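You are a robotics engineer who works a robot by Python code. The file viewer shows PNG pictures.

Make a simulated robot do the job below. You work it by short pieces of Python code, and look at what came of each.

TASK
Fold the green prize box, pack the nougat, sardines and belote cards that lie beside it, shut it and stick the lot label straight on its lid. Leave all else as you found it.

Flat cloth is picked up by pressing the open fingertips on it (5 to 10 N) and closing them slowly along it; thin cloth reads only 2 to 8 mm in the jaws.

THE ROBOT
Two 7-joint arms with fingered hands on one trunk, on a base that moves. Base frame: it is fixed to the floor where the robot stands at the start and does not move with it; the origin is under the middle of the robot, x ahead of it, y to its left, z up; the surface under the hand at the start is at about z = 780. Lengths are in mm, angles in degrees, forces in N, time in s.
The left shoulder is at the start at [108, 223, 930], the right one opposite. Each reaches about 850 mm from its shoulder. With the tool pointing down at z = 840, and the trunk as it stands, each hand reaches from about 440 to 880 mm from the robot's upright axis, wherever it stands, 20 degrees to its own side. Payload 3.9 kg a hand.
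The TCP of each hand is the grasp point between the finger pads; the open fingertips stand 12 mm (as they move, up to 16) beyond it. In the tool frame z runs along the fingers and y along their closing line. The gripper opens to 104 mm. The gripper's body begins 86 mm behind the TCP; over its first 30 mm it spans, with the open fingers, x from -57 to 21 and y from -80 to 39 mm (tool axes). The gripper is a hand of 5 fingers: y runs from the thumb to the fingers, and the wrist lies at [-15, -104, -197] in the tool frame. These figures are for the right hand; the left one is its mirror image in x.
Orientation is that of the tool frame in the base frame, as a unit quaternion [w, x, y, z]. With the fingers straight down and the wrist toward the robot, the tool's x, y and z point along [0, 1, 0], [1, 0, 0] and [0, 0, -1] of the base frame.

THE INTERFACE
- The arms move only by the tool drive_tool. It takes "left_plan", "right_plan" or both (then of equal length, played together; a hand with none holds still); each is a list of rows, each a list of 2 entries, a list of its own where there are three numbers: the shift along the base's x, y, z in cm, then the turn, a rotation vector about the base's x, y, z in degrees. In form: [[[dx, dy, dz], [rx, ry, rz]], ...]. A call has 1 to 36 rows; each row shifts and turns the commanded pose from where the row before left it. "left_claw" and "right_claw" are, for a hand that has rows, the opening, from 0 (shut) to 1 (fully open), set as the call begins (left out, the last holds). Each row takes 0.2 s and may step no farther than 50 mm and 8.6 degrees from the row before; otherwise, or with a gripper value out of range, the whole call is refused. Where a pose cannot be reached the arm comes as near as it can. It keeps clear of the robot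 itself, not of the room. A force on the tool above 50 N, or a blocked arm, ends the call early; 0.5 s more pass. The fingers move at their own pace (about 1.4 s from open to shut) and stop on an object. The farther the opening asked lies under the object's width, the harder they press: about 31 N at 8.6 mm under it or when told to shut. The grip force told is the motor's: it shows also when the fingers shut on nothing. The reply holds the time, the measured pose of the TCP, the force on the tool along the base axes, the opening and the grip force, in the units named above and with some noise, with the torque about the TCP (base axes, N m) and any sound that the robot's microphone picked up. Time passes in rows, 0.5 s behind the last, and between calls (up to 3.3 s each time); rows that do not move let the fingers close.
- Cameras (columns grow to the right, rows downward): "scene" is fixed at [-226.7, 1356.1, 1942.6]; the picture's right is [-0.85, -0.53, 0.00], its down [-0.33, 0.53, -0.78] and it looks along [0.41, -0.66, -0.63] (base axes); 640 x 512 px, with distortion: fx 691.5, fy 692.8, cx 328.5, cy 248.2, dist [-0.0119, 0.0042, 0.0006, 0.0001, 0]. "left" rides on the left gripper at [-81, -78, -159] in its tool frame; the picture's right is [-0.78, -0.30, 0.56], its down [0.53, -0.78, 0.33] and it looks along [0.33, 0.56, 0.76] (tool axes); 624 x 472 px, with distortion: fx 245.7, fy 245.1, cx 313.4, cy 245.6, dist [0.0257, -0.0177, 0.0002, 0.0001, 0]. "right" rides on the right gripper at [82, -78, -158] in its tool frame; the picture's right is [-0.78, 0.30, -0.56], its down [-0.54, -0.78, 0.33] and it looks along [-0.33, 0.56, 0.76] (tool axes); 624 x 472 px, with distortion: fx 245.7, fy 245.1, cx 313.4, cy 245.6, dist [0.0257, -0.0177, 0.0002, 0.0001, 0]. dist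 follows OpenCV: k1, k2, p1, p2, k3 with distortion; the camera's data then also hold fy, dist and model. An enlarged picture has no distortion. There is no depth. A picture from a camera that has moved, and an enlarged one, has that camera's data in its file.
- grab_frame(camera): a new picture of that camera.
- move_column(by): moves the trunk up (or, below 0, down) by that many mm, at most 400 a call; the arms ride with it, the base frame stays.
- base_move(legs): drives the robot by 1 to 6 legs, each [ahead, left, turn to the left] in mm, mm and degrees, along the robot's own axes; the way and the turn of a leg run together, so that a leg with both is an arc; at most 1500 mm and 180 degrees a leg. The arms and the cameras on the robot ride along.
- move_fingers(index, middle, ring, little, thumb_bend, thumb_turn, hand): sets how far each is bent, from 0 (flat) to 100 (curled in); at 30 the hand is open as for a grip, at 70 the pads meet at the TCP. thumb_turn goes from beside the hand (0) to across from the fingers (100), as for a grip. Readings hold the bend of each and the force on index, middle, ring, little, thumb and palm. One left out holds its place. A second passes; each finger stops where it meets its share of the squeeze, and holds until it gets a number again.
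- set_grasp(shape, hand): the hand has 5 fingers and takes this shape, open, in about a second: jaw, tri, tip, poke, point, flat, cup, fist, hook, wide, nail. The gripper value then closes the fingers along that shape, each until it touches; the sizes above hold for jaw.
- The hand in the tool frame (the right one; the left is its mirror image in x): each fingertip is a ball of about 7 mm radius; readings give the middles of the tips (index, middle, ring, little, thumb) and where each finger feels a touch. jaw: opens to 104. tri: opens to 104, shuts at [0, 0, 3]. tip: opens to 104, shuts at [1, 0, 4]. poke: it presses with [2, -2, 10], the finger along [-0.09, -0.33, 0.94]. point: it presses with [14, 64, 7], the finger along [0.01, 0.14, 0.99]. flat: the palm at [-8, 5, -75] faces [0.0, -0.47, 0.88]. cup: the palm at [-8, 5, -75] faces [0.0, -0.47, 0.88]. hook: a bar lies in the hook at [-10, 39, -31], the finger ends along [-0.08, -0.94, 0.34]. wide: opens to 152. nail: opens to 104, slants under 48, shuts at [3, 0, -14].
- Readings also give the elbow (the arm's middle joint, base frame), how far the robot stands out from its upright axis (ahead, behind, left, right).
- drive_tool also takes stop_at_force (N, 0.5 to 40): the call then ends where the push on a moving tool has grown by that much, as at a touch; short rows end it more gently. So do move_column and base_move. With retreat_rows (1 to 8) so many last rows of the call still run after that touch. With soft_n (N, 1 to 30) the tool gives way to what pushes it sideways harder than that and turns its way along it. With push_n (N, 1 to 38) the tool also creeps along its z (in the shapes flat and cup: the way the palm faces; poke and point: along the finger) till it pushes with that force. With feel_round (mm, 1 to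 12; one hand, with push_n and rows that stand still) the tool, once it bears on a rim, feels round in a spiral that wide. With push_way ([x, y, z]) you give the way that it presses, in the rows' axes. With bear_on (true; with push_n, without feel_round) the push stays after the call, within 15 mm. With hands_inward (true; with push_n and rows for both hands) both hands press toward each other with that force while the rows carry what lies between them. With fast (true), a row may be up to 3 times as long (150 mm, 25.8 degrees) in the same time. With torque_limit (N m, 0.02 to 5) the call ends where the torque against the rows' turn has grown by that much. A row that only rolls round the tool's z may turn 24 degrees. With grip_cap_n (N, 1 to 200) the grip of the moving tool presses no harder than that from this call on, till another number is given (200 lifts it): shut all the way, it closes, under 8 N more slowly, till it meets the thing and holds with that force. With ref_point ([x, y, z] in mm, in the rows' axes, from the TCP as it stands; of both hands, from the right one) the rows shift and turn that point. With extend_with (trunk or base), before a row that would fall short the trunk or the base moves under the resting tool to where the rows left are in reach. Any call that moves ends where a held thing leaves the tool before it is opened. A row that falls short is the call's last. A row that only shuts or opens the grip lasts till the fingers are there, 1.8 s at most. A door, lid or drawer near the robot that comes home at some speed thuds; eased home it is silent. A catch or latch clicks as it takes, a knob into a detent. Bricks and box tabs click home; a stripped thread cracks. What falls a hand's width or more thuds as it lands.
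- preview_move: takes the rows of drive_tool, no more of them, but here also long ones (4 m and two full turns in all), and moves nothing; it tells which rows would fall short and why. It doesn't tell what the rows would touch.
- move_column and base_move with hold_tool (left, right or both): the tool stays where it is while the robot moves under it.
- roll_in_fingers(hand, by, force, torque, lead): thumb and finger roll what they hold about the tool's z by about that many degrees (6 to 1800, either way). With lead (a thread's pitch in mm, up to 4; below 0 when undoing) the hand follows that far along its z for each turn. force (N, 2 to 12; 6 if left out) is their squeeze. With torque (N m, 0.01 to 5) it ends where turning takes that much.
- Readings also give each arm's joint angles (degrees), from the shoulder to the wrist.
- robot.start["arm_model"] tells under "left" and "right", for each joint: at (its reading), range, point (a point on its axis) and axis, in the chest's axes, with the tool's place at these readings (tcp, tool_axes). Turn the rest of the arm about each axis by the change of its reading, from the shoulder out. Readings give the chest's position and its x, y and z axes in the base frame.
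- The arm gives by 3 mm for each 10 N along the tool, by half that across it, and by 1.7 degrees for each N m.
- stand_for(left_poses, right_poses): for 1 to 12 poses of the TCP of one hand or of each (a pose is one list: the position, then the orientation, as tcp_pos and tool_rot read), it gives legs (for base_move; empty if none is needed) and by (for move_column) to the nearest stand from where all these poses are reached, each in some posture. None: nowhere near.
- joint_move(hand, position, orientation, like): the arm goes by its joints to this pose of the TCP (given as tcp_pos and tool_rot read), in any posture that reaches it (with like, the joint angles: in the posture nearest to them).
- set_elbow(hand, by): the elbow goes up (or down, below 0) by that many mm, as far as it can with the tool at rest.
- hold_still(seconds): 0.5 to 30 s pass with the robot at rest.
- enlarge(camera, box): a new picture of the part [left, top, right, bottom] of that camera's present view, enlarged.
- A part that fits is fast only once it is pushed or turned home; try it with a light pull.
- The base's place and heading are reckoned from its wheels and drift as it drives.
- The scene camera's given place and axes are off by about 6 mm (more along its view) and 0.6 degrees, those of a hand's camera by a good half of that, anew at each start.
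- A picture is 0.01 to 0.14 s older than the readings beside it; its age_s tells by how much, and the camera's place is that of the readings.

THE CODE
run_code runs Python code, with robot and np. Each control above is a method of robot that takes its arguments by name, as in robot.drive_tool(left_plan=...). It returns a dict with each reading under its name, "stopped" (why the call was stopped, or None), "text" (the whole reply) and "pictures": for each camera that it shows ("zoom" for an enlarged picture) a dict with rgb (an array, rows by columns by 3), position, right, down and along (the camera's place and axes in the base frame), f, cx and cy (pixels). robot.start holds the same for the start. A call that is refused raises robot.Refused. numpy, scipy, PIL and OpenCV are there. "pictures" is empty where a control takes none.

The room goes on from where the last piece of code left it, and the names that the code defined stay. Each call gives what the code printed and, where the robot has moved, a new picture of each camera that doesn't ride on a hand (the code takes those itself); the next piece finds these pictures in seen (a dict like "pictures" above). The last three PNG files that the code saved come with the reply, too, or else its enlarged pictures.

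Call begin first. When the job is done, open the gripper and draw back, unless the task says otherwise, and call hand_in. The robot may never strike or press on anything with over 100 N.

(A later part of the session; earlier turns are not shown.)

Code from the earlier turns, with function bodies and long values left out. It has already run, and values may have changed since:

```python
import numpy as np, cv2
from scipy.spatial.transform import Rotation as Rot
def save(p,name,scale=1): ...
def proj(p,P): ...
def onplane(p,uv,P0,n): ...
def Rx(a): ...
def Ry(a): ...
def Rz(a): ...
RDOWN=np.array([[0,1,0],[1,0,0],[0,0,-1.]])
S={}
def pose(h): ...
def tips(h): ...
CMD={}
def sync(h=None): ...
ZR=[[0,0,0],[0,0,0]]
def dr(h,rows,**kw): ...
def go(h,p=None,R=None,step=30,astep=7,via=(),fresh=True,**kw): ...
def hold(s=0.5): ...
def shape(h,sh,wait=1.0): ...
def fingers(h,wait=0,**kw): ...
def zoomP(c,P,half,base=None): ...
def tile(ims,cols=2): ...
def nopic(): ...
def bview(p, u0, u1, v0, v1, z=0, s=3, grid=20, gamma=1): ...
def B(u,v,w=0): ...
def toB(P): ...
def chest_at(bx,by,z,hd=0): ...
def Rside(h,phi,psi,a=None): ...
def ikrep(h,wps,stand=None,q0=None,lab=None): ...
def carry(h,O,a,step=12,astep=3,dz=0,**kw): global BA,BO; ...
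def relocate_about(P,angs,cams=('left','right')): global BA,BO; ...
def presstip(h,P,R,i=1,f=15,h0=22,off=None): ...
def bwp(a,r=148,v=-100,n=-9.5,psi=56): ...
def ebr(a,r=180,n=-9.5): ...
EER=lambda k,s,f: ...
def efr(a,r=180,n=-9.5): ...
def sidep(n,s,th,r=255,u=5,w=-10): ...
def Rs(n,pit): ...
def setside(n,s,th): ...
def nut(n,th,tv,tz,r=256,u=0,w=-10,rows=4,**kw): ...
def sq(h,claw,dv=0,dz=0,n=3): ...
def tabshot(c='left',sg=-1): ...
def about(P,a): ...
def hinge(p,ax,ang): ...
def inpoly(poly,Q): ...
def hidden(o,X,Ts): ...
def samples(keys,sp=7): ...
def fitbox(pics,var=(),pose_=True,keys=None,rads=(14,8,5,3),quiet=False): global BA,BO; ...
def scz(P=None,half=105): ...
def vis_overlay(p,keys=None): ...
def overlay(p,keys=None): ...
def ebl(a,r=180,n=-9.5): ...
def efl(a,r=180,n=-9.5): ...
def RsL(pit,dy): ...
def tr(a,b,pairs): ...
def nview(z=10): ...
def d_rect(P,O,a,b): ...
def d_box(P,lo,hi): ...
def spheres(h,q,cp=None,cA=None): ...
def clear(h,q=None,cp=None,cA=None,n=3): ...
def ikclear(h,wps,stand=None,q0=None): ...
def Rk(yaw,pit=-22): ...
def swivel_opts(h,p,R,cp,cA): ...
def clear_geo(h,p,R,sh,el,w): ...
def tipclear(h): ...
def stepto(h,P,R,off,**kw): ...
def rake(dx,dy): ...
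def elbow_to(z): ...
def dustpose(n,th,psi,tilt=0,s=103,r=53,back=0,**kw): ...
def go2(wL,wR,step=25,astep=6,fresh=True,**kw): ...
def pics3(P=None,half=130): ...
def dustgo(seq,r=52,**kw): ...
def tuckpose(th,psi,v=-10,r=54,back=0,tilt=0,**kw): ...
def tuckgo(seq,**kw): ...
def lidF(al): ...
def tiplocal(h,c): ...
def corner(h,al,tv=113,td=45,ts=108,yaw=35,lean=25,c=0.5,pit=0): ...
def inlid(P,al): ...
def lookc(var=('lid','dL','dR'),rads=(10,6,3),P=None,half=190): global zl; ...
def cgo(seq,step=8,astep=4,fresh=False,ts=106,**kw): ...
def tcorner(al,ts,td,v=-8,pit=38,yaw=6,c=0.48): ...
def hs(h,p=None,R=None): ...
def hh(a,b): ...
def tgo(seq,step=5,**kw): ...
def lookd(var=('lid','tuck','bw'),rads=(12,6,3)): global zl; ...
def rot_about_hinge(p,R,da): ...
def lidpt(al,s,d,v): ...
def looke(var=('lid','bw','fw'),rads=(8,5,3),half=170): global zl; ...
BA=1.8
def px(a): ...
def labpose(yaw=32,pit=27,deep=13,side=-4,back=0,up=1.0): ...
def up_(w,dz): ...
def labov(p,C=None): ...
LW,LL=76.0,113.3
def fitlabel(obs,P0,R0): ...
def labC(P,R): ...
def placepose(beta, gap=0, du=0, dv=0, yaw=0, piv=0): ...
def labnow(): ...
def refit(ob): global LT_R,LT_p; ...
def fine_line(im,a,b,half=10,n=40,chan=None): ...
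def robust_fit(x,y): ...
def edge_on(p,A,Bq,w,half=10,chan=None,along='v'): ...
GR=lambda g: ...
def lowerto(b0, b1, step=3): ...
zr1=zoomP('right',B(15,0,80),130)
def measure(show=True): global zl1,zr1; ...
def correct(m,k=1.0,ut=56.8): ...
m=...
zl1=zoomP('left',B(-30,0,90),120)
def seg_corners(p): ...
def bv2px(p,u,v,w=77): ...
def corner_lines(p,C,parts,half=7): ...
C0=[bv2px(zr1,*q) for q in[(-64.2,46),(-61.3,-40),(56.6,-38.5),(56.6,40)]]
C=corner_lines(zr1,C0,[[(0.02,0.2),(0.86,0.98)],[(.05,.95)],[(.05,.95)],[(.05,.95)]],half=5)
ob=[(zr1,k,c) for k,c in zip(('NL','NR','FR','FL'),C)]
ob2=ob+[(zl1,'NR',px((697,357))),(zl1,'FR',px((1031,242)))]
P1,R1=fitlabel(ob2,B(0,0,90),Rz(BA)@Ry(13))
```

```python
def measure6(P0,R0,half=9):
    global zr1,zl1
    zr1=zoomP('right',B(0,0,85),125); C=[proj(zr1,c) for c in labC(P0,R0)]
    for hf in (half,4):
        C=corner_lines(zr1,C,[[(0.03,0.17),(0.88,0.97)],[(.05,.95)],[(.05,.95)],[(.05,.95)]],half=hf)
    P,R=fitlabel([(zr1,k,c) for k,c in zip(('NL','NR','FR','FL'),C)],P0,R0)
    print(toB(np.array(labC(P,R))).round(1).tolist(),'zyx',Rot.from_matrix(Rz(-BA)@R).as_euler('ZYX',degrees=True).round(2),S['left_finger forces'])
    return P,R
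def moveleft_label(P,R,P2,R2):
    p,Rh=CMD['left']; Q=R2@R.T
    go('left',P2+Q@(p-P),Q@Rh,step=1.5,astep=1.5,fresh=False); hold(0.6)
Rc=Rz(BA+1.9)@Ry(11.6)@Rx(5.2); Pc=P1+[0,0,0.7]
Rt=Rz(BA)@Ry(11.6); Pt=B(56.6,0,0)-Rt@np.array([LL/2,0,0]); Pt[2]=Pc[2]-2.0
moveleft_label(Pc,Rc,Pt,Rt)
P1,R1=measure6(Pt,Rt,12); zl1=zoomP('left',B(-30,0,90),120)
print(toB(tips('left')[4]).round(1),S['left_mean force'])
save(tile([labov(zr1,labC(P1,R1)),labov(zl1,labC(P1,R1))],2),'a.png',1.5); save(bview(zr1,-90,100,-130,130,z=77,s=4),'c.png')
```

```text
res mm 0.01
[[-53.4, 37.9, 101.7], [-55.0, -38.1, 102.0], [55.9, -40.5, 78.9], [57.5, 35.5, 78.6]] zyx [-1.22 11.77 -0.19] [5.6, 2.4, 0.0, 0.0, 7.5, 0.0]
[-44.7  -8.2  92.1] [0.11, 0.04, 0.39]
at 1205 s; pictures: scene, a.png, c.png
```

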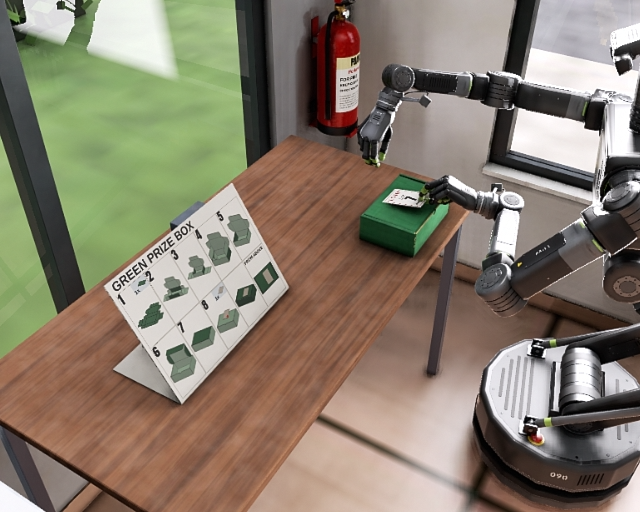

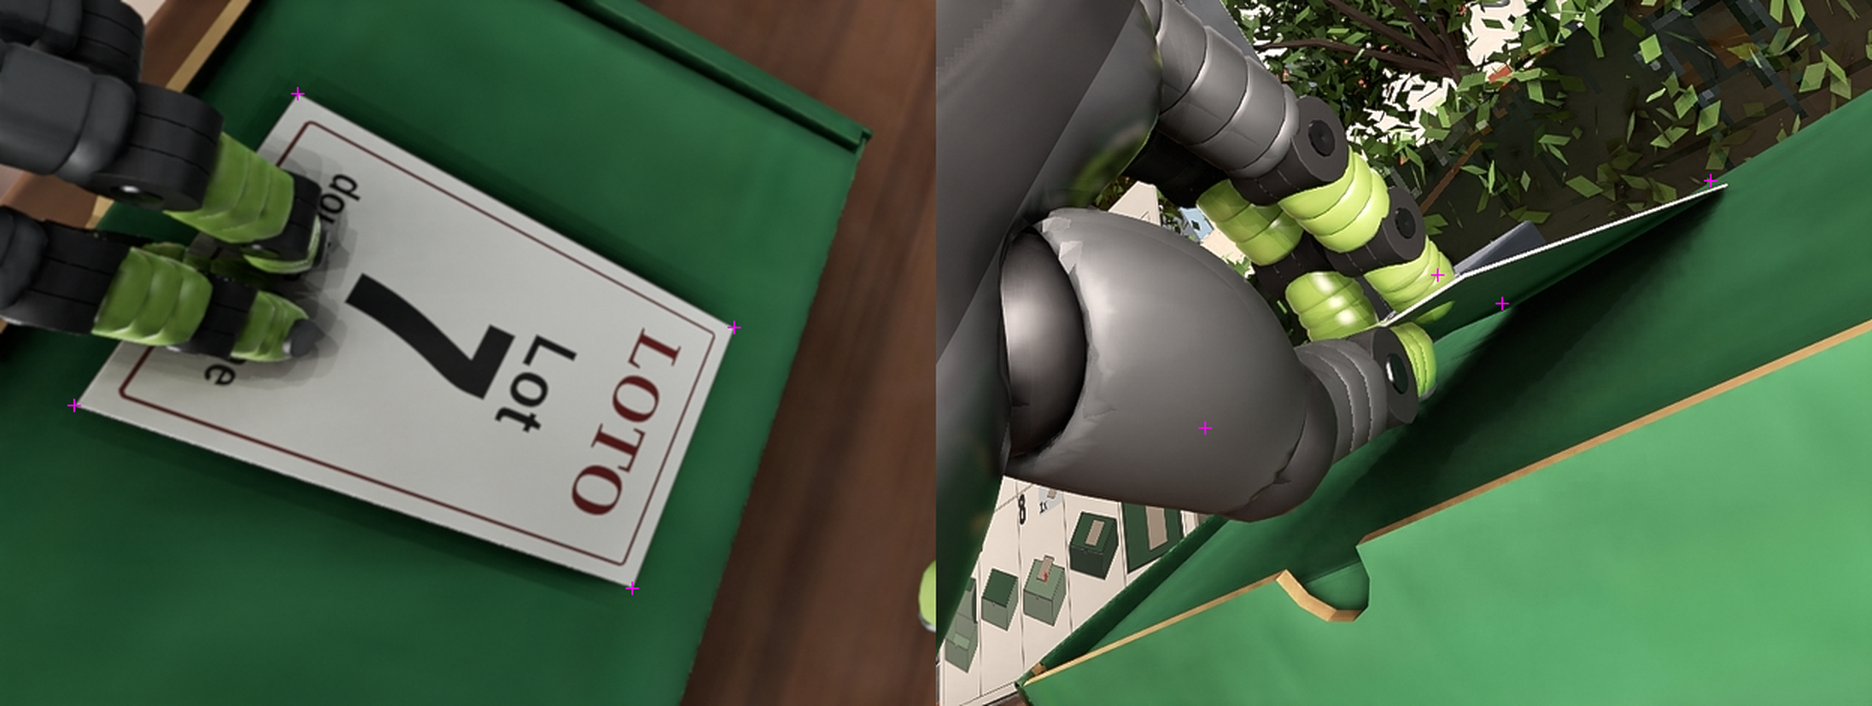

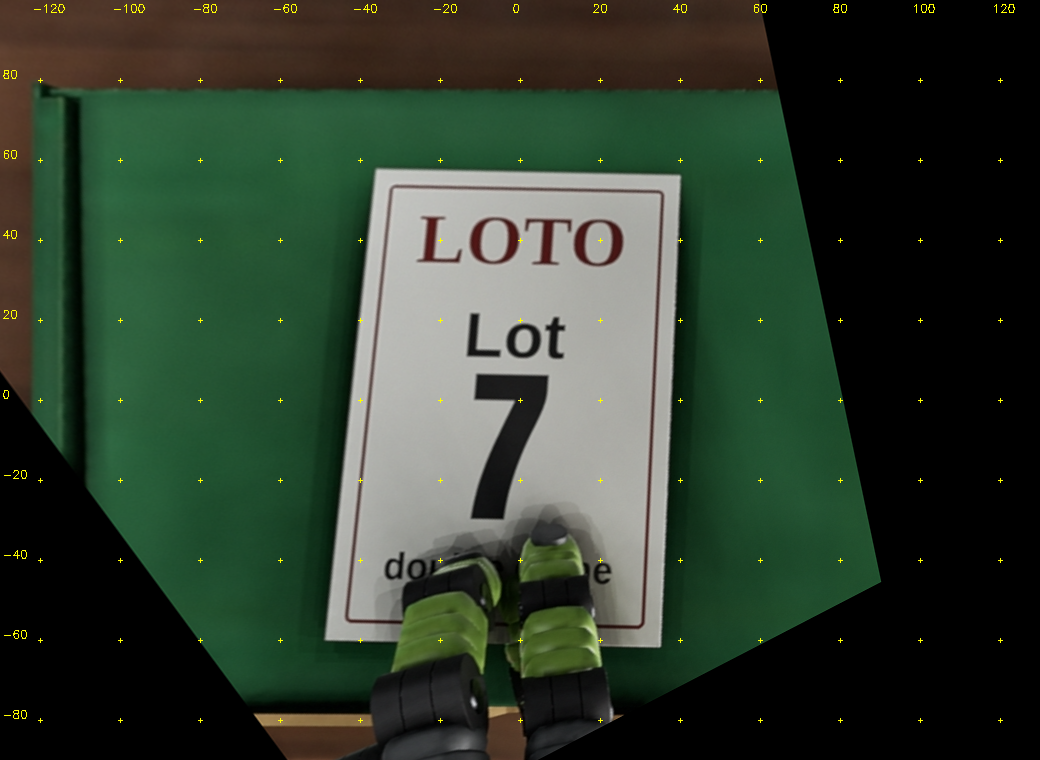

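```python
for it in range(3):
    e=Rot.from_matrix(Rz(-BA)@R1).as_euler('ZYX',degrees=True)
    if abs(e[0])<0.3: break
    p,Rh=CMD['left']; c=p+Rh@np.array([0,0,3.]); Q=Rz(-e[0]*(1.0 if it==0 else 0.8))
    go('left',c+Q@(p-c),Q@Rh,step=1.5,astep=0.6,fresh=False); hold(0.6)
    P1,R1=measure6(c+Q@(P1-c),Q@R1)
print('back edge',edge_on(zr1,(77,-50),(77,90),77.5,half=8,chan=GR),'left wall',edge_on(zr1,(-10,121.5),(70,121.5),78,half=6,chan=GR,along='u'))
save(bview(zr1,-90,100,-130,130,z=77,s=4),'c.png')
print(np.array(S['right_fingertips']).round(1).tolist(),S['right_bend'])
```

```text
res mm 0.03
[[-53.0, 38.4, 101.9], [-55.0, -37.6, 102.2], [55.8, -40.6, 78.9], [57.9, 35.4, 78.5]] zyx [-1.58 11.89 -0.26] [5.6, 2.4, 0.0, 0.1, 7.5, 0.0]
res mm 0.06
[[-53.8, 38.8, 102.2], [-53.8, -37.2, 101.7], [57.2, -37.0, 78.9], [57.1, 39.0, 79.4]] zyx [ 0.11 11.61  0.38] [6.7, 1.8, 0.0, 0.0, 7.9, 0.1]
back edge (np.float64(77.36), np.float64(-0.08), 0.09) left wall (np.float64(121.2), np.float64(-0.19), 0.11)
[[8.8, 14.7, 3.0], [-9.4, 14.4, 3.0], [-25.1, -6.7, -55.4], [-36.2, -8.6, -60.3], [0.1, -16.1, 2.4]] [64.0, 64.0, 95.0, 96.0, 65.0, 100.0]
at 1207 s; pictures: scene, c.png
```

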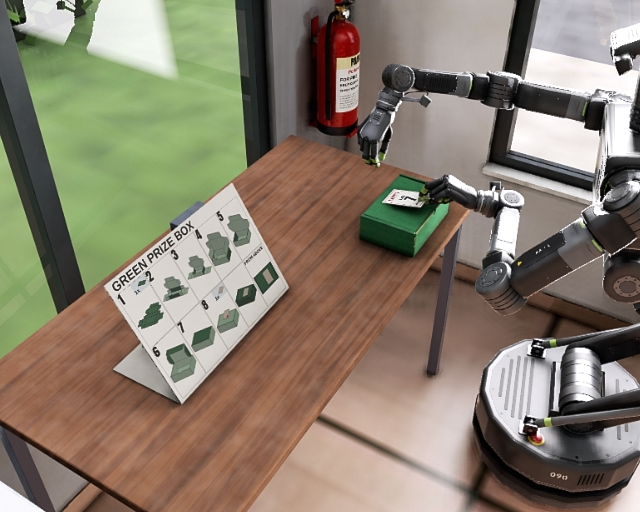

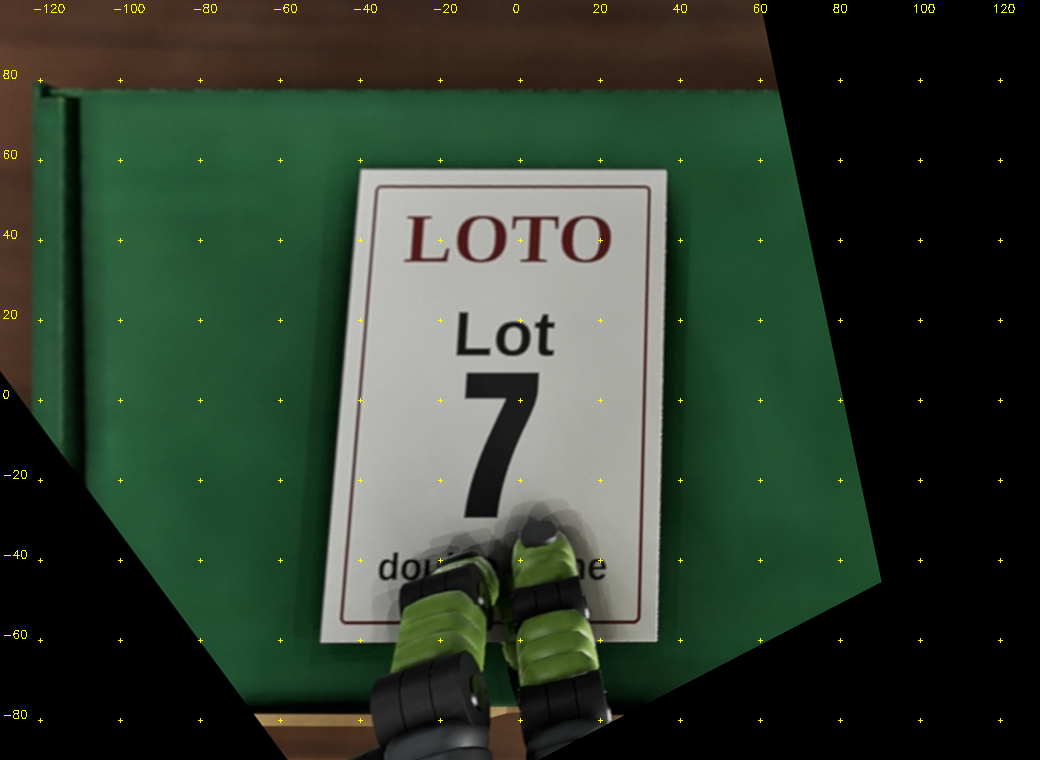

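```python
shape('right','tip',0); dr('right',[ZR]*8,claw=0.42); hold(0.5)
t=np.array(S['right_fingertips']); print(t.round(1).tolist(),S['left_finger forces'])
def twopoint(t,U,wz,i=0,j=4,lean=0):
    a=t[i]-t[j]; y=a/np.linalg.norm(a); z=np.array([0,0,1.]); z-=y*(z@y); z/=np.linalg.norm(z); M=np.c_[np.cross(y,z),y,z]
    R=Rz(BA)@Ry(lean)@Rz(90)@RDOWN@M.T
    return B(U,0.5,wz)-R@((t[i]+t[j])/2),R
w=twopoint(t,48,77+2+8+18,lean=4); ikclear('right',[w]); print(hh(hs('left'),hs('right',*twopoint(t,48,87,lean=4))),toB(w[0]+t@w[1].T).round(0).tolist())
go('right',*w,step=12); hold(0.5)
print(toB(tips('right'))[[0,4]].round(1).tolist())
zr1=zoomP('right',B(15,0,85),170); zl1=zoomP('left',B(20,0,95),80)
save(tile([zr1,zl1],2),'a.png',1.5)
```

```text
[[-0.2, 29.7, 4.2], [-9.1, -3.9, -47.2], [-25.1, -6.7, -55.4], [-36.3, -7.4, -61.6], [0.2, -30.3, 2.6]] [5.0, 3.3, 0.1, 0.1, 7.7, 0.0]
  0 [85, 16, -69, 58, 98, -71, -40] err 0 0 elb [293, -424, 1043] [(169, 'table', 'palm'), (369, 'board', 'palm'), (390, 'disp', 'palm')]
61 [[48.0, 31.0, 105.0], [61.0, -4.0, 155.0], [77.0, -7.0, 162.0], [89.0, -8.0, 167.0], [48.0, -30.0, 105.0]]
[[48.0, 28.4, 105.0], [48.5, -31.7, 105.4]]
at 1215 s; pictures: scene, a.png
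```

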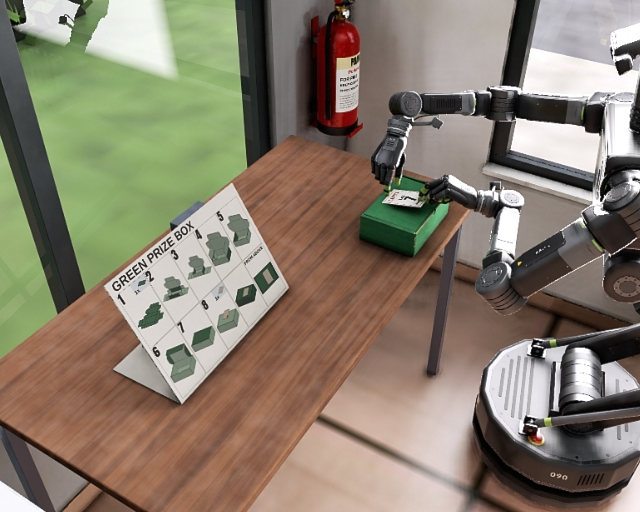

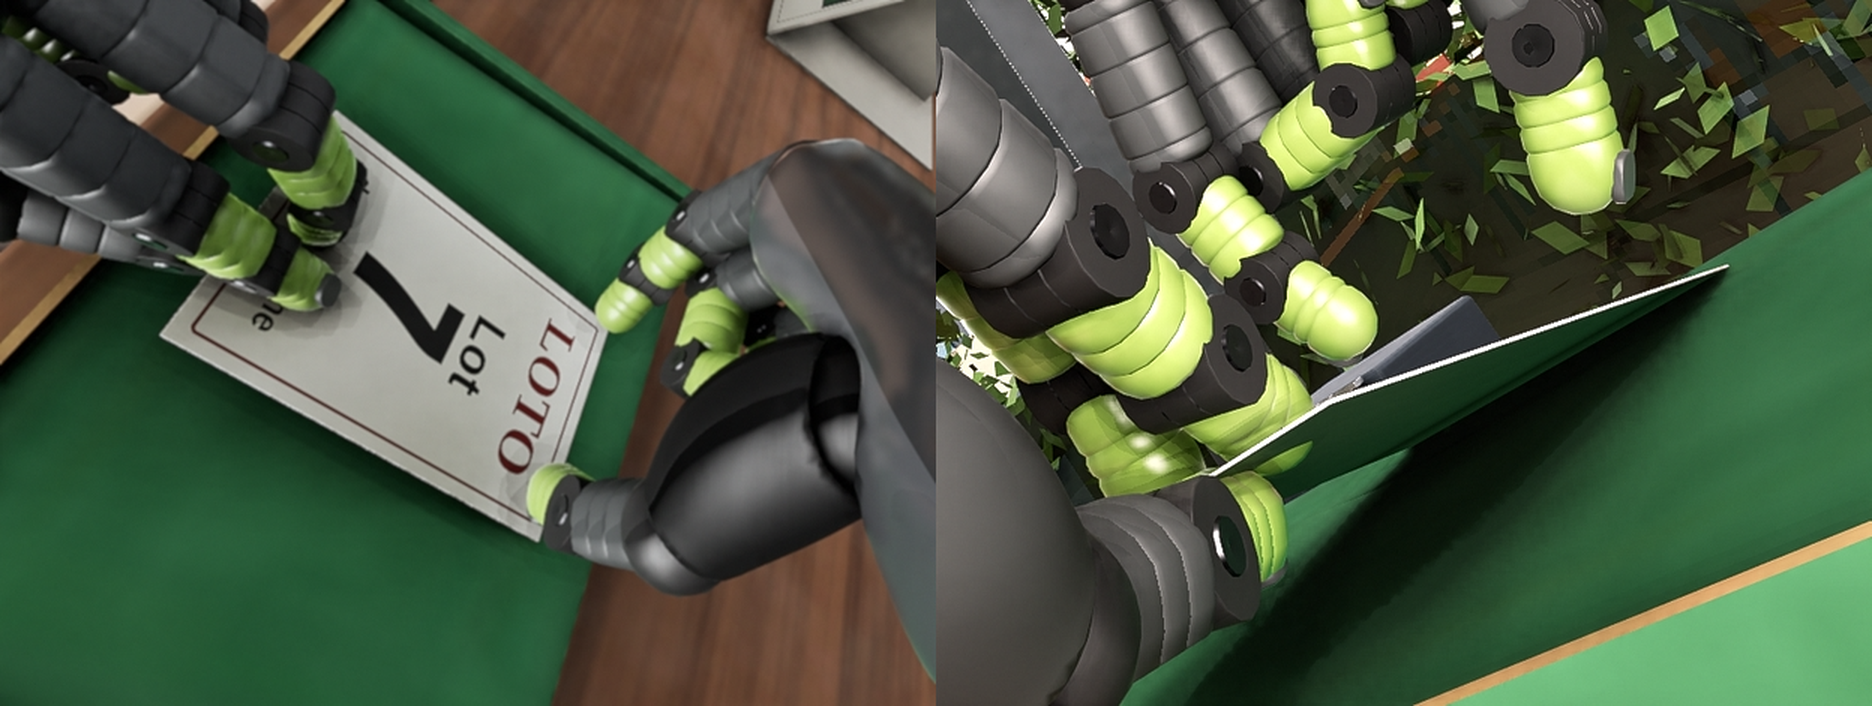

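```python
p,R=CMD['right']; go('right',p+Rz(BA)@np.array([0,2.5,-12]),R,step=4,fresh=False)
for k in range(8):
    dr('right',[[[0,0,-0.15],[0,0,0]],ZR]); ff=S['right_finger forces']
    print(toB(tips('right'))[[0,4]].round(1).tolist(),ff)
    if ff[0]+ff[4]>2.0: break
dr('right',[ZR]*6,push_n=4,bear_on=True,push_way=[0,0,-1]); print(S['right_finger forces'],S['right_mean force'],S['left_finger forces'])
zr1=zoomP('right',B(5,0,85),170); zl1=zoomP('left',B(20,0,95),80)
save(tile([labov(zr1,labC(P1,R1)),zl1],2),'a.png',1.5)
```

```text
[[47.0, 31.4, 92.2], [47.5, -28.6, 92.6]] [0.1, 0.0, 0.0, 0.0, 0.1, 0.0]
[[47.2, 30.9, 90.8], [47.7, -29.1, 91.2]] [0.0, 0.0, 0.0, 0.1, 0.1, 0.1]
[[48.2, 31.3, 90.4], [48.7, -28.8, 90.8]] [0.0, 0.0, 0.1, 0.1, 0.1, 0.0]
[[48.1, 31.1, 90.2], [48.6, -29.0, 90.6]] [0.1, 0.0, 0.0, 0.1, 3.5, 0.0]
[0.0, 0.1, 0.0, 0.0, 3.8, 0.1] [0.01, -0.14, 3.56] [5.9, 2.1, 0.1, 0.0, 7.9, 0.1]
at 1220 s; pictures: scene, a.png
```

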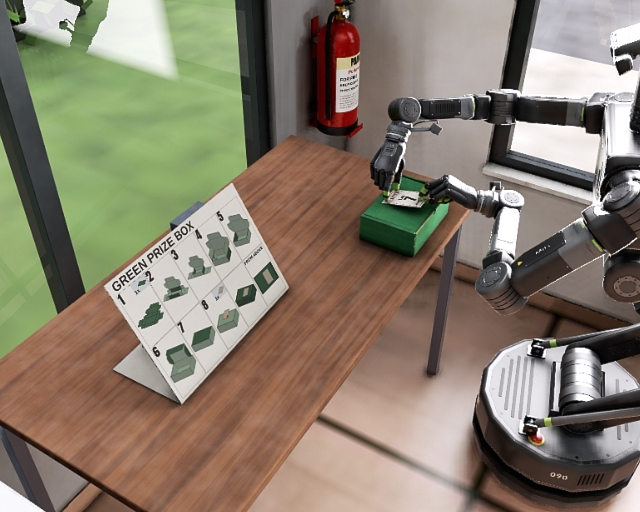

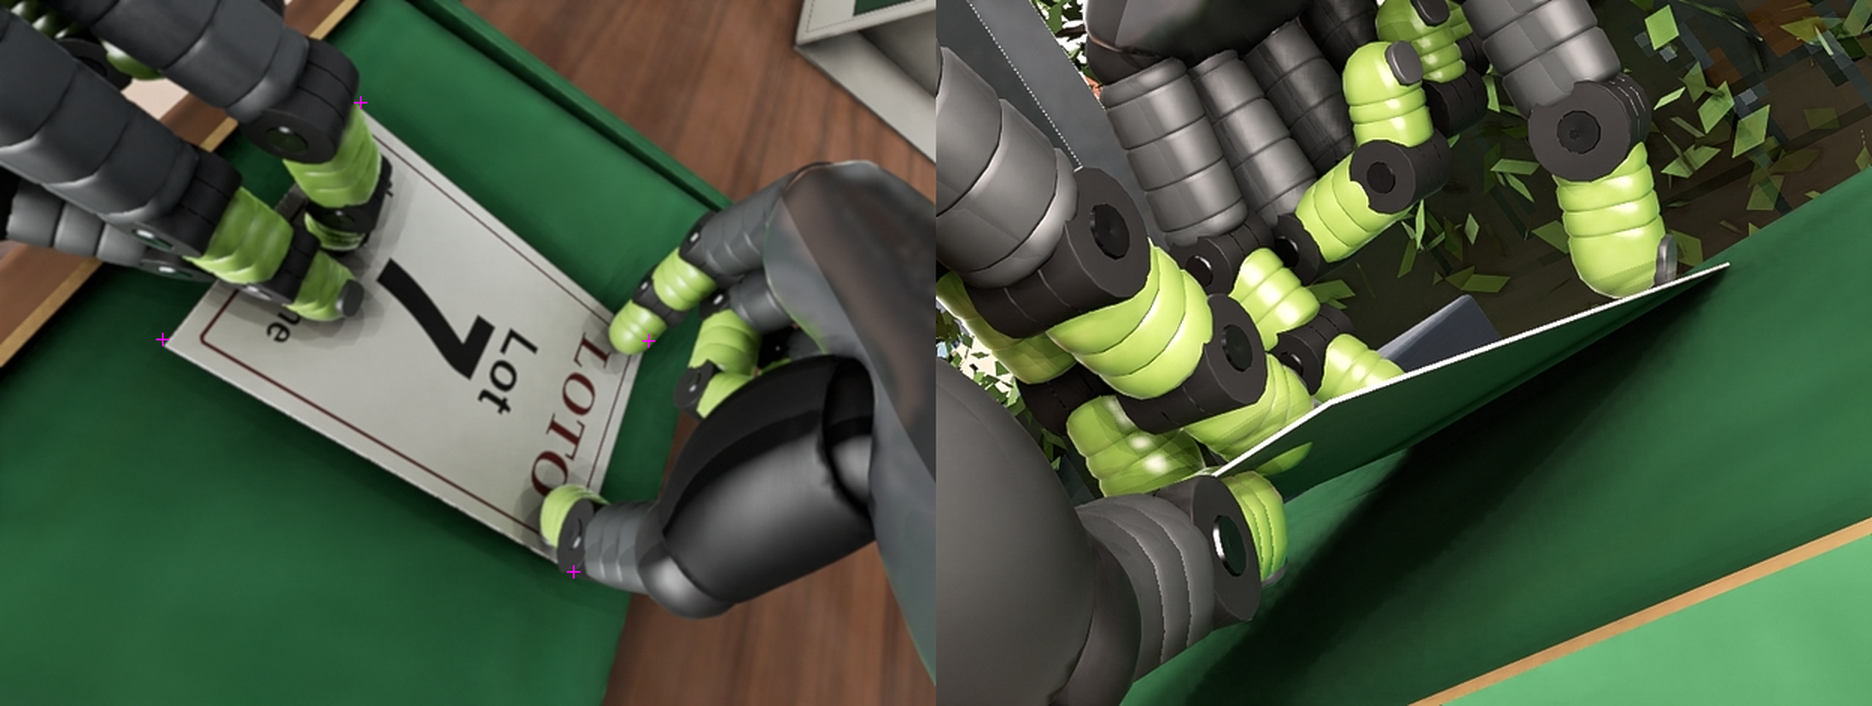

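```python
for k in range(5):
    sync('right'); ref=(tips('right')[4]-pose('right')[0]).tolist()
    ax=(Rz(BA)@np.array([-0.6,0,0])).tolist()
    dr('right',[[[0,0,0],ax]]*2+[ZR]*4,push_n=4,bear_on=True,push_way=[0,0,-1],ref_point=ref); ff=S['right_finger forces']
    print(toB(tips('right'))[[0,4]].round(1).tolist(),ff)
    if ff[0]>0.9: break
zr1=zoomP('right',B(5,0,85),170); zl1=zoomP('left',B(20,0,95),80)
def sides(p,w_near,w_far=79):
    # long edges of the label, as laid flat about the far edge
    out=[]
    for sv in (38.5,-37.5):
        a,b=B(-45 if sv<0 else -35,sv,w_near+(w_far-w_near)*(0.08 if sv<0 else 0.17)),B(35,sv,w_near+(w_far-w_near)*0.8)
        pts=fine_line(p['rgb'],proj(p,a),proj(p,b),8)
        n=Rz(BA)@np.array([(w_near-w_far)/111,0,1.]); Q=np.array([toB(onplane(p,q,B(57,0,w_far),n)) for q in pts])
        c,s=robust_fit(Q[:,0],Q[:,1]); out.append((round(float(c[1]),1),round(float(np.degrees(np.arctan(c[0]))),2)))
    return out
print(sides(zr1,102))
save(tile([labov(zr1,labC(P1,R1)),zl1],2),'a.png',1.5)
```

```text
[[48.0, 32.7, 89.2], [48.5, -27.3, 90.5]] [0.1, 0.0, 0.1, 0.0, 4.8, 0.1]
[[47.8, 31.1, 88.5], [48.9, -27.3, 90.2]] [3.7, 0.1, 0.0, 0.0, 0.0, 0.0]
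[(39.2, 0.3), (-36.6, 0.41)]
at 1223 s; pictures: scene, a.png
```

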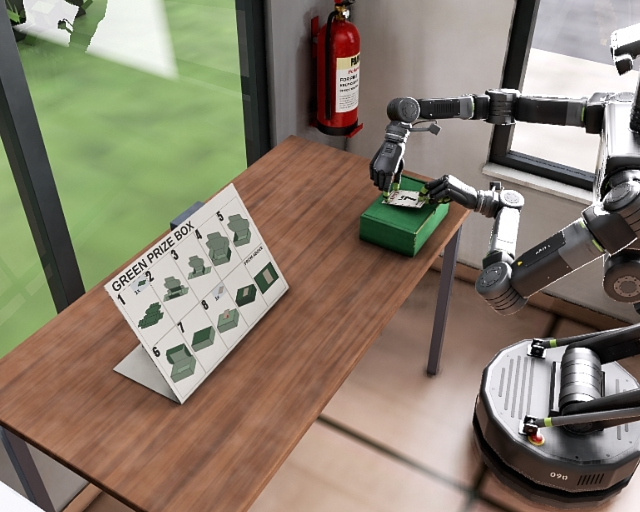

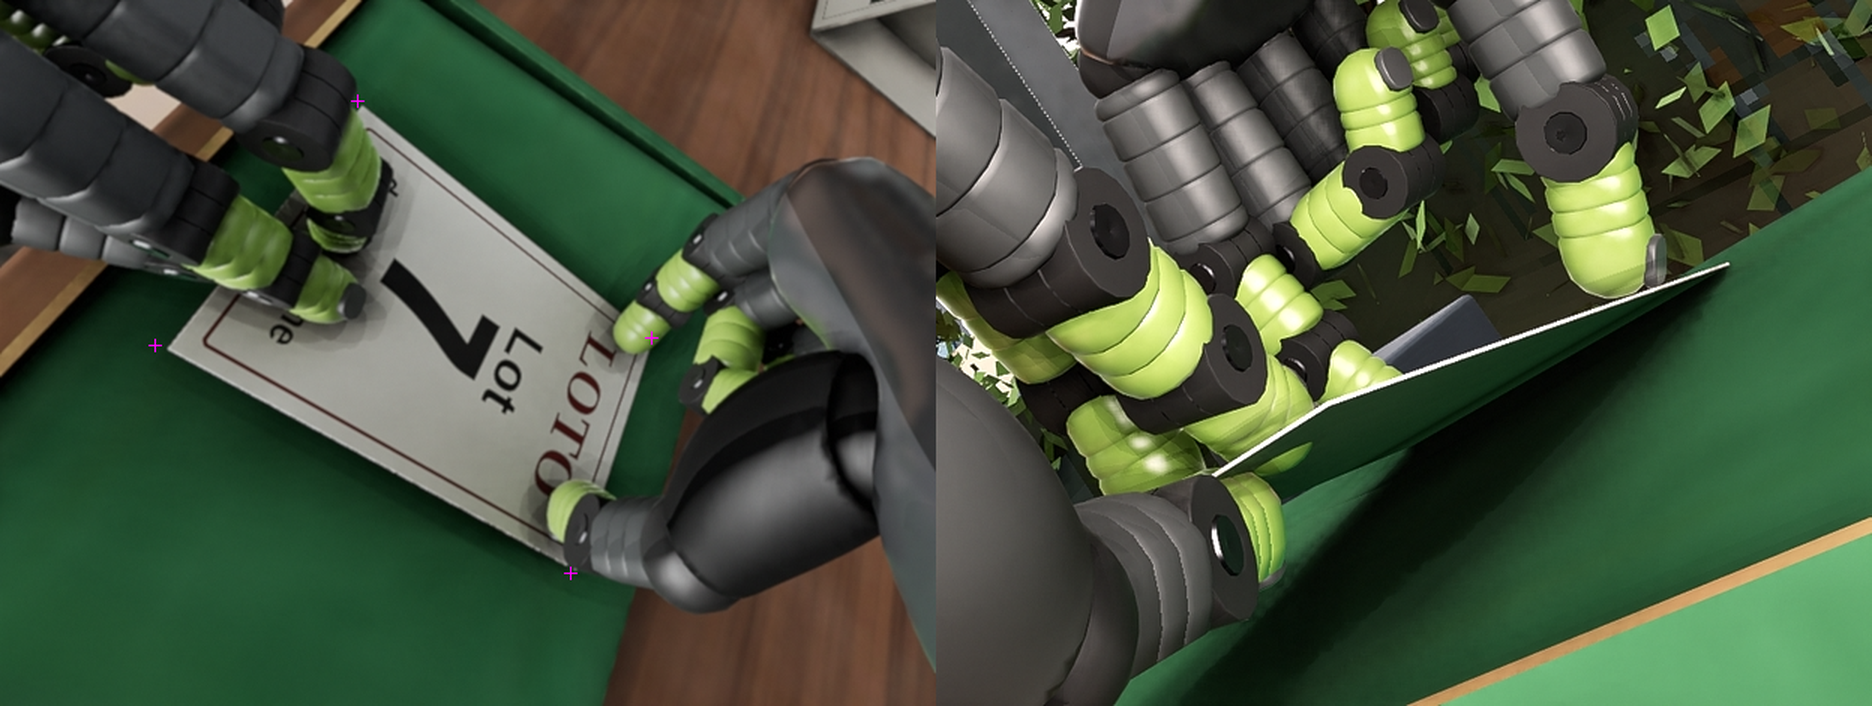

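```python
for k in range(6):
    ff=S['right_finger forces']
    if min(ff[0],ff[4])>1.2: break
    sgn=1 if ff[0]>ff[4] else -1
    ax=(Rz(BA)@np.array([sgn*0.3,0,0])).tolist()
    dr('right',[[[0,0,0],ax]]+[ZR]*5,push_n=5.5,bear_on=True,push_way=[0,0,-1]); ff=S['right_finger forces']
    print(toB(tips('right'))[[0,4]].round(1).tolist(),ff)
zr1=zoomP('right',B(5,0,85),170); print(sides(zr1,102),S['left_finger forces']); nopic()
```

```text
[[48.7, 31.3, 88.2], [49.4, -27.8, 89.0]] [2.8, 0.0, 0.0, 0.0, 4.3, 0.0]
[(38.4, 0.53), (-37.6, 0.66)] [5.4, 1.9, 0.1, 0.1, 7.9, 0.0]
at 1224 s; pictures: scene, n.png
```

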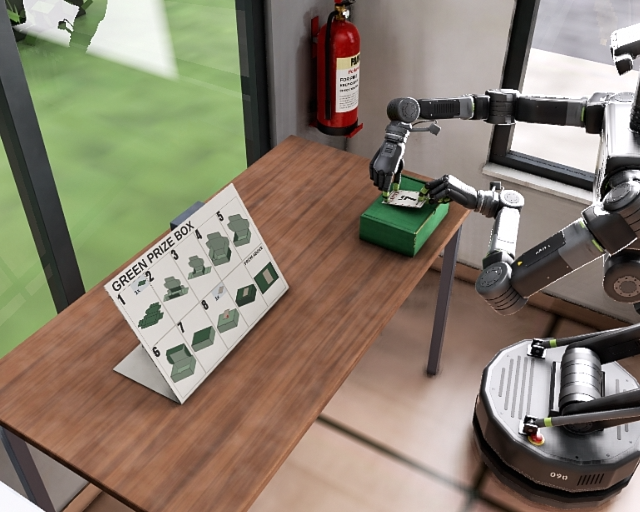

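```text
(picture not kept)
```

```python
fingers('left',index=58,middle=58); hold(0.5)
print(S['left_finger forces'],S['right_finger forces'],toB(tips('left'))[[0,1,4]].round(1).tolist())
za=zoomP('right',B(5,0,85),170); zb=zoomP('left',B(-10,0,90),100); print(sides(za,102))
sync('left'); p,R=CMD['left']; goal=p+Rz(BA)@np.array([-14,0,1.0])
for _ in range(3):
    r=go('left',goal,R,step=2,quiet=True)
    if not r.get('stopped'): break
    print(r['stopped'])
hold(0.5); print(S['left_finger forces'],S['right_finger forces'],toB(tips('left'))[[0,1,4]].round(1).tolist())
zc=zoomP('right',B(5,0,85),170); zd=zoomP('left',B(-10,0,90),100)
save(tile([za,zb,zc,zd],2),'a.png',1.4)
```

```text
[0.0, 0.0, 0.0, 0.0, 0.8, 0.1] [5.1, 0.0, 0.1, 0.1, 0.4, 0.1] [[-25.6, -8.2, 112.2], [-31.3, 7.1, 119.3], [-42.8, -5.7, 92.8]]
[(38.6, 0.36), (-37.0, 0.5)]
[0.0, 0.0, 0.1, 0.0, 0.7, 0.1] [3.9, 0.0, 0.1, 0.0, 0.9, 0.1] [[-37.3, -10.5, 116.5], [-43.4, 6.4, 119.4], [-56.2, -7.1, 94.2]]
at 1229 s; pictures: scene, a.png
```

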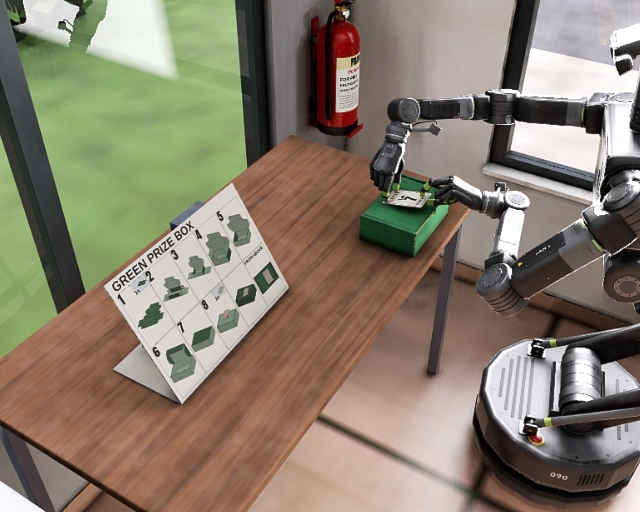

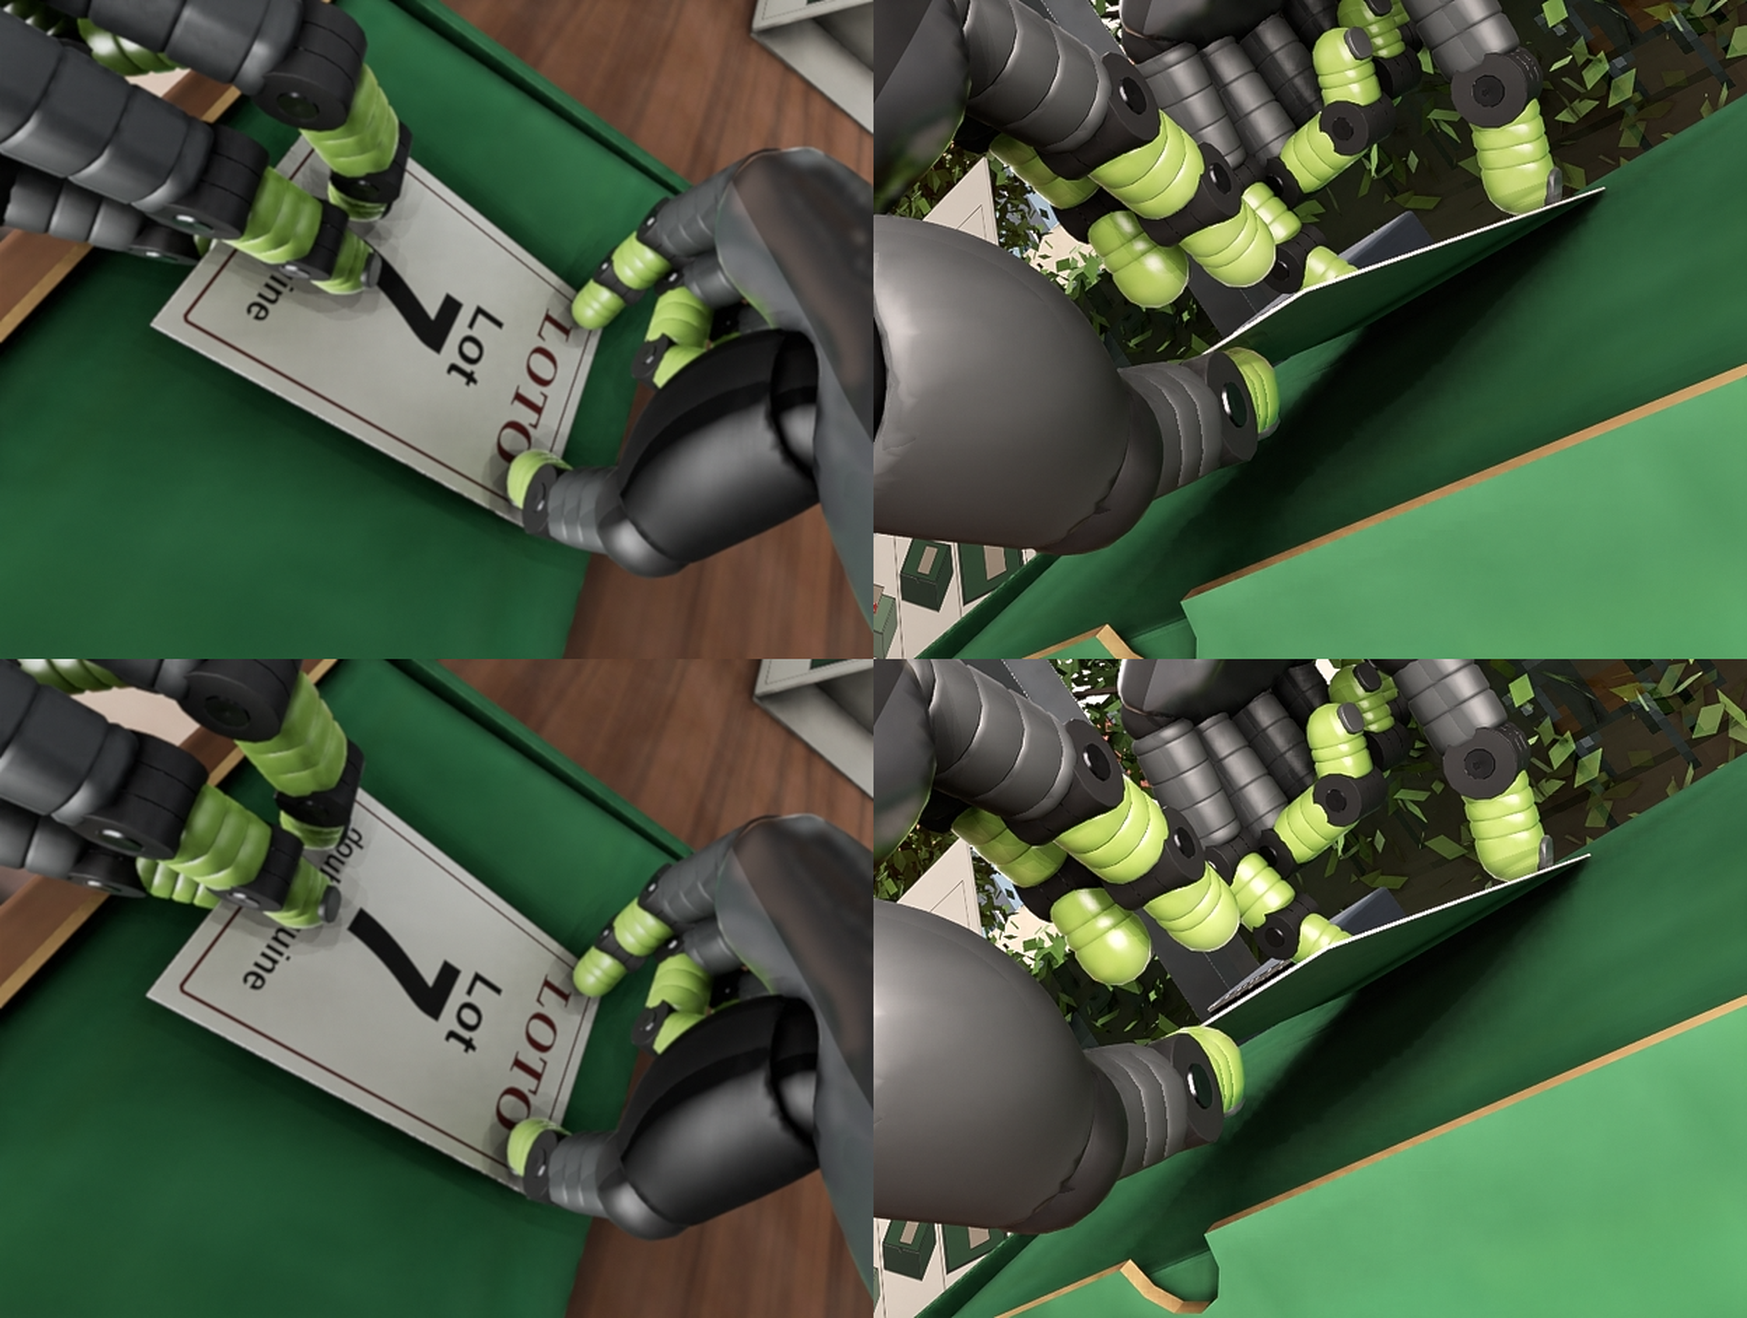

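```python
ax=(Rz(BA)@np.array([0.22,0,0])).tolist()
dr('right',[[[0,0,0],ax]]+[ZR]*5,push_n=5.5,bear_on=True,push_way=[0,0,-1]); print(S['right_finger forces'])
p,R=CMD['left']; goal=p+Rz(BA)@np.array([-16,0,0])
for _ in range(3):
    r=go('left',goal,R,step=1.0,quiet=True)
    if not r.get('stopped'): break
    print(r['stopped'])
hold(1); print(S['left_finger forces'],S['right_finger forces'],toB(tips('left'))[[0,1,4]].round(1).tolist())
zr1=zoomP('right',B(5,0,85),170); zl1=zoomP('left',B(-10,0,80),100); print(sides(zr1,75.5,78))
save(tile([zr1,zl1],2),'a.png',1.5); save(bview(zr1,-90,100,-130,130,z=76,s=4),'c.png')
```

```text
[6.2, 0.0, 0.1, 0.0, 0.1, 0.0]
[0.1, 0.0, 0.0, 0.1, 0.0, 0.0] [3.7, 0.0, 0.1, 0.0, 2.5, 0.0] [[-52.2, -4.7, 124.9], [-61.5, 10.3, 121.9], [-74.4, -4.4, 95.4]]
[(38.0, 1.05), (-38.2, 1.08)]
at 1235 s; pictures: scene, a.png, c.png
```

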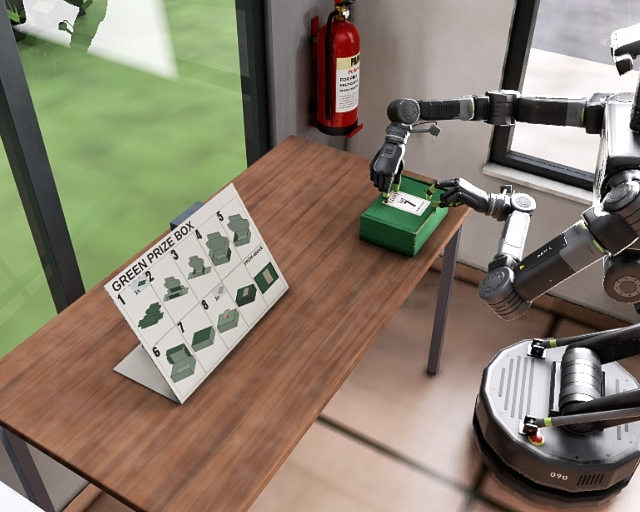

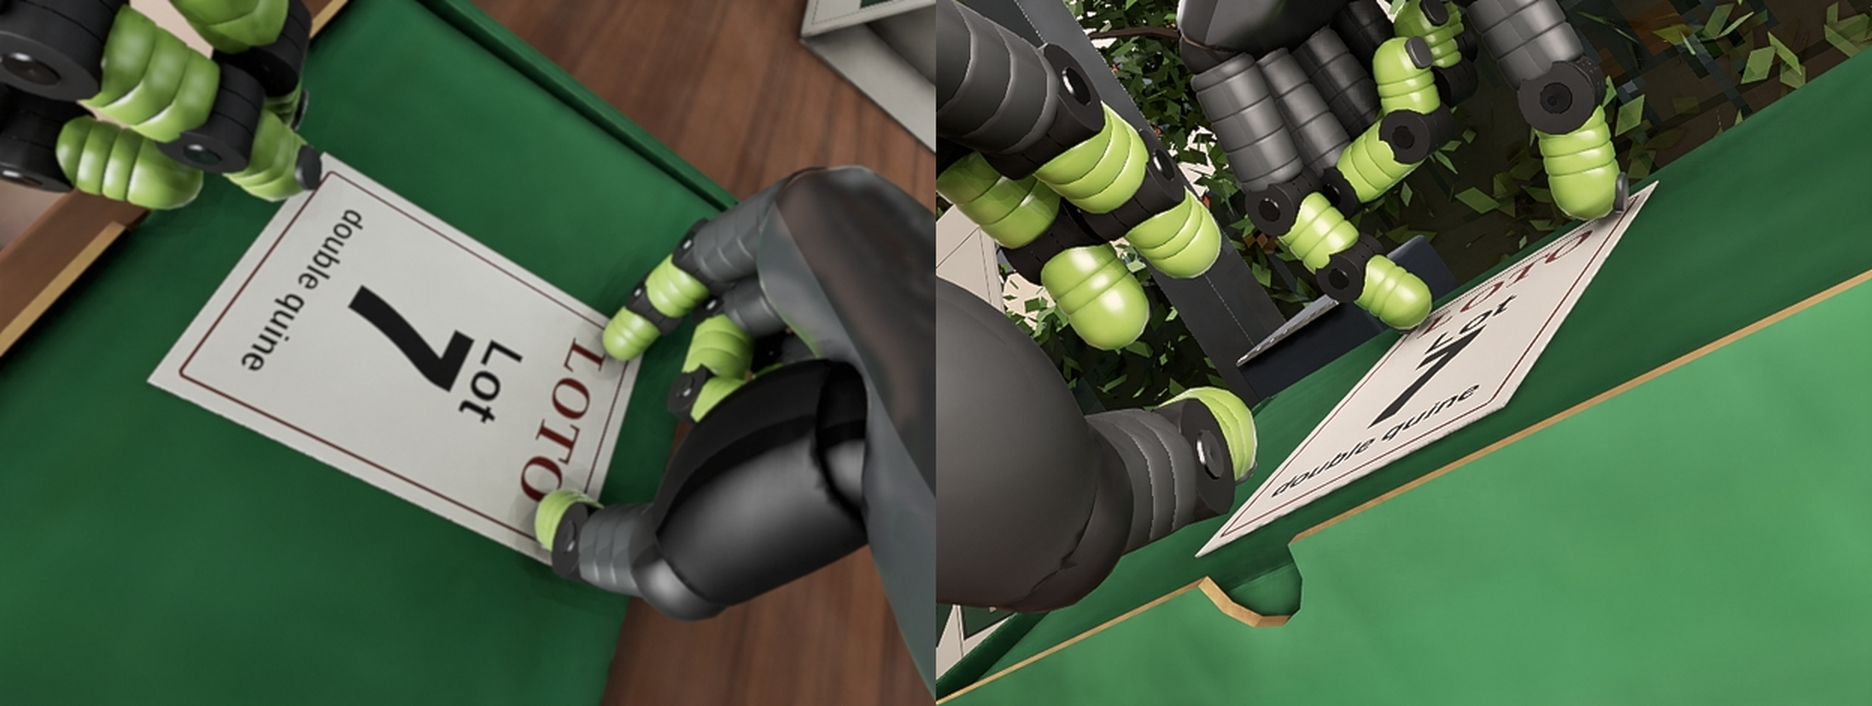

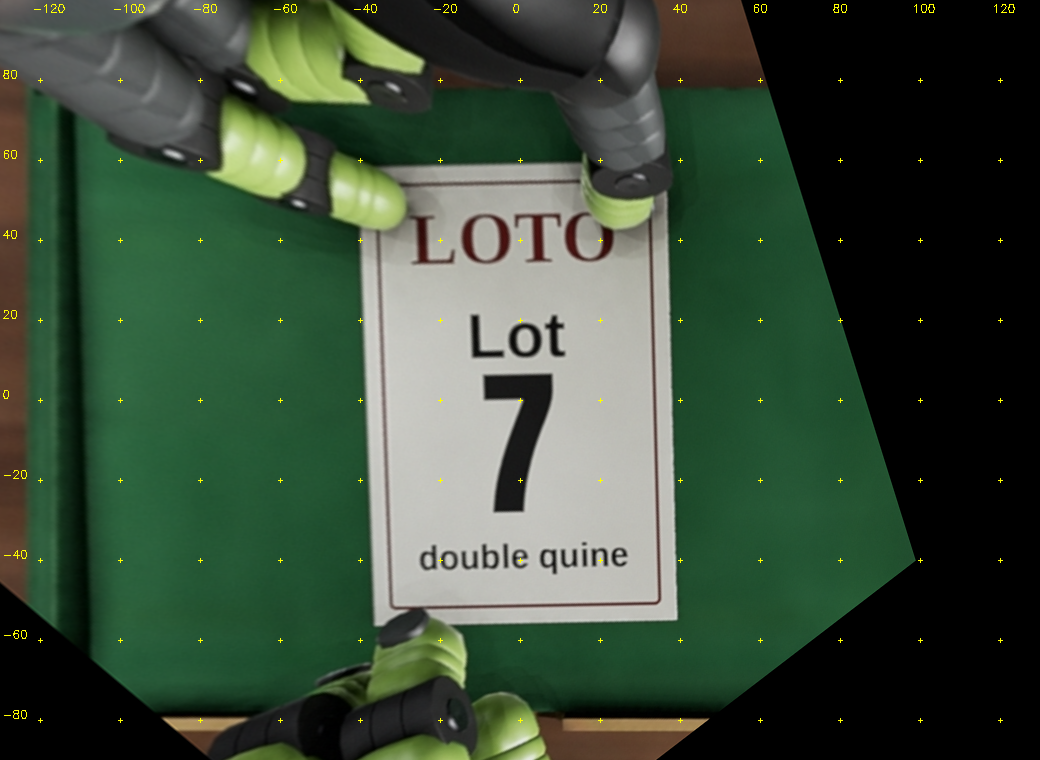

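```python
p,R=CMD['left']; go('left',p+Rz(BA)@np.array([-30,0,25]),R,step=8)
def relyaw(p):
    s=sides(p,75.5,78); ne=edge_on(p,(-55.5,-30),(-55.5,30),75.5,half=8); fw=edge_on(p,(-80.5,-55),(-80.5,-16),78,half=4,chan=lambda g:g[...,0]); fw2=edge_on(p,(-80.5,20),(-80.5,90),78,half=4,chan=lambda g:g[...,0])
    lw=edge_on(p,(-40,121.5),(40,121.5),78,half=8,chan=GR,along='u')
    print('sides',s,'near',np.array(ne).tolist(),'front wall',np.array(fw).tolist(),np.array(fw2).tolist(),'left wall',np.array(lw).tolist())
zr1=zoomP('right',B(-10,10,80),190); relyaw(zr1)
dr('right',[[[0,0,0],[0,0,-0.4]]]*3+[ZR]*4,push_n=5.5,bear_on=True,push_way=[0,0,-1]); print(S['right_finger forces'],S['right_wrist_torque'])
zr1=zoomP('right',B(-10,10,80),190); relyaw(zr1)
save(bview(zr1,-90,100,-130,130,z=76,s=4),'c.png')
```

```text
sides [(38.0, 1.23), (-38.1, 1.02)] near [-55.88, 1.08, 0.05] front wall [-79.2, -0.26, 0.0] [-79.2, -0.26, 0.0] left wall [120.8, -0.04, 0.0]
[0.1, 0.1, 0.0, 0.0, 4.4, 0.0] [-0.14, -0.03, -0.01]
sides [(38.4, 1.34), (-37.5, 1.21)] near [-56.11, 1.24, 0.06] front wall [-79.23, -0.25, 0.0] [-79.19, -0.16, 0.04] left wall [120.7, -0.07, 0.11]
at 1238 s; pictures: scene, c.png
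```

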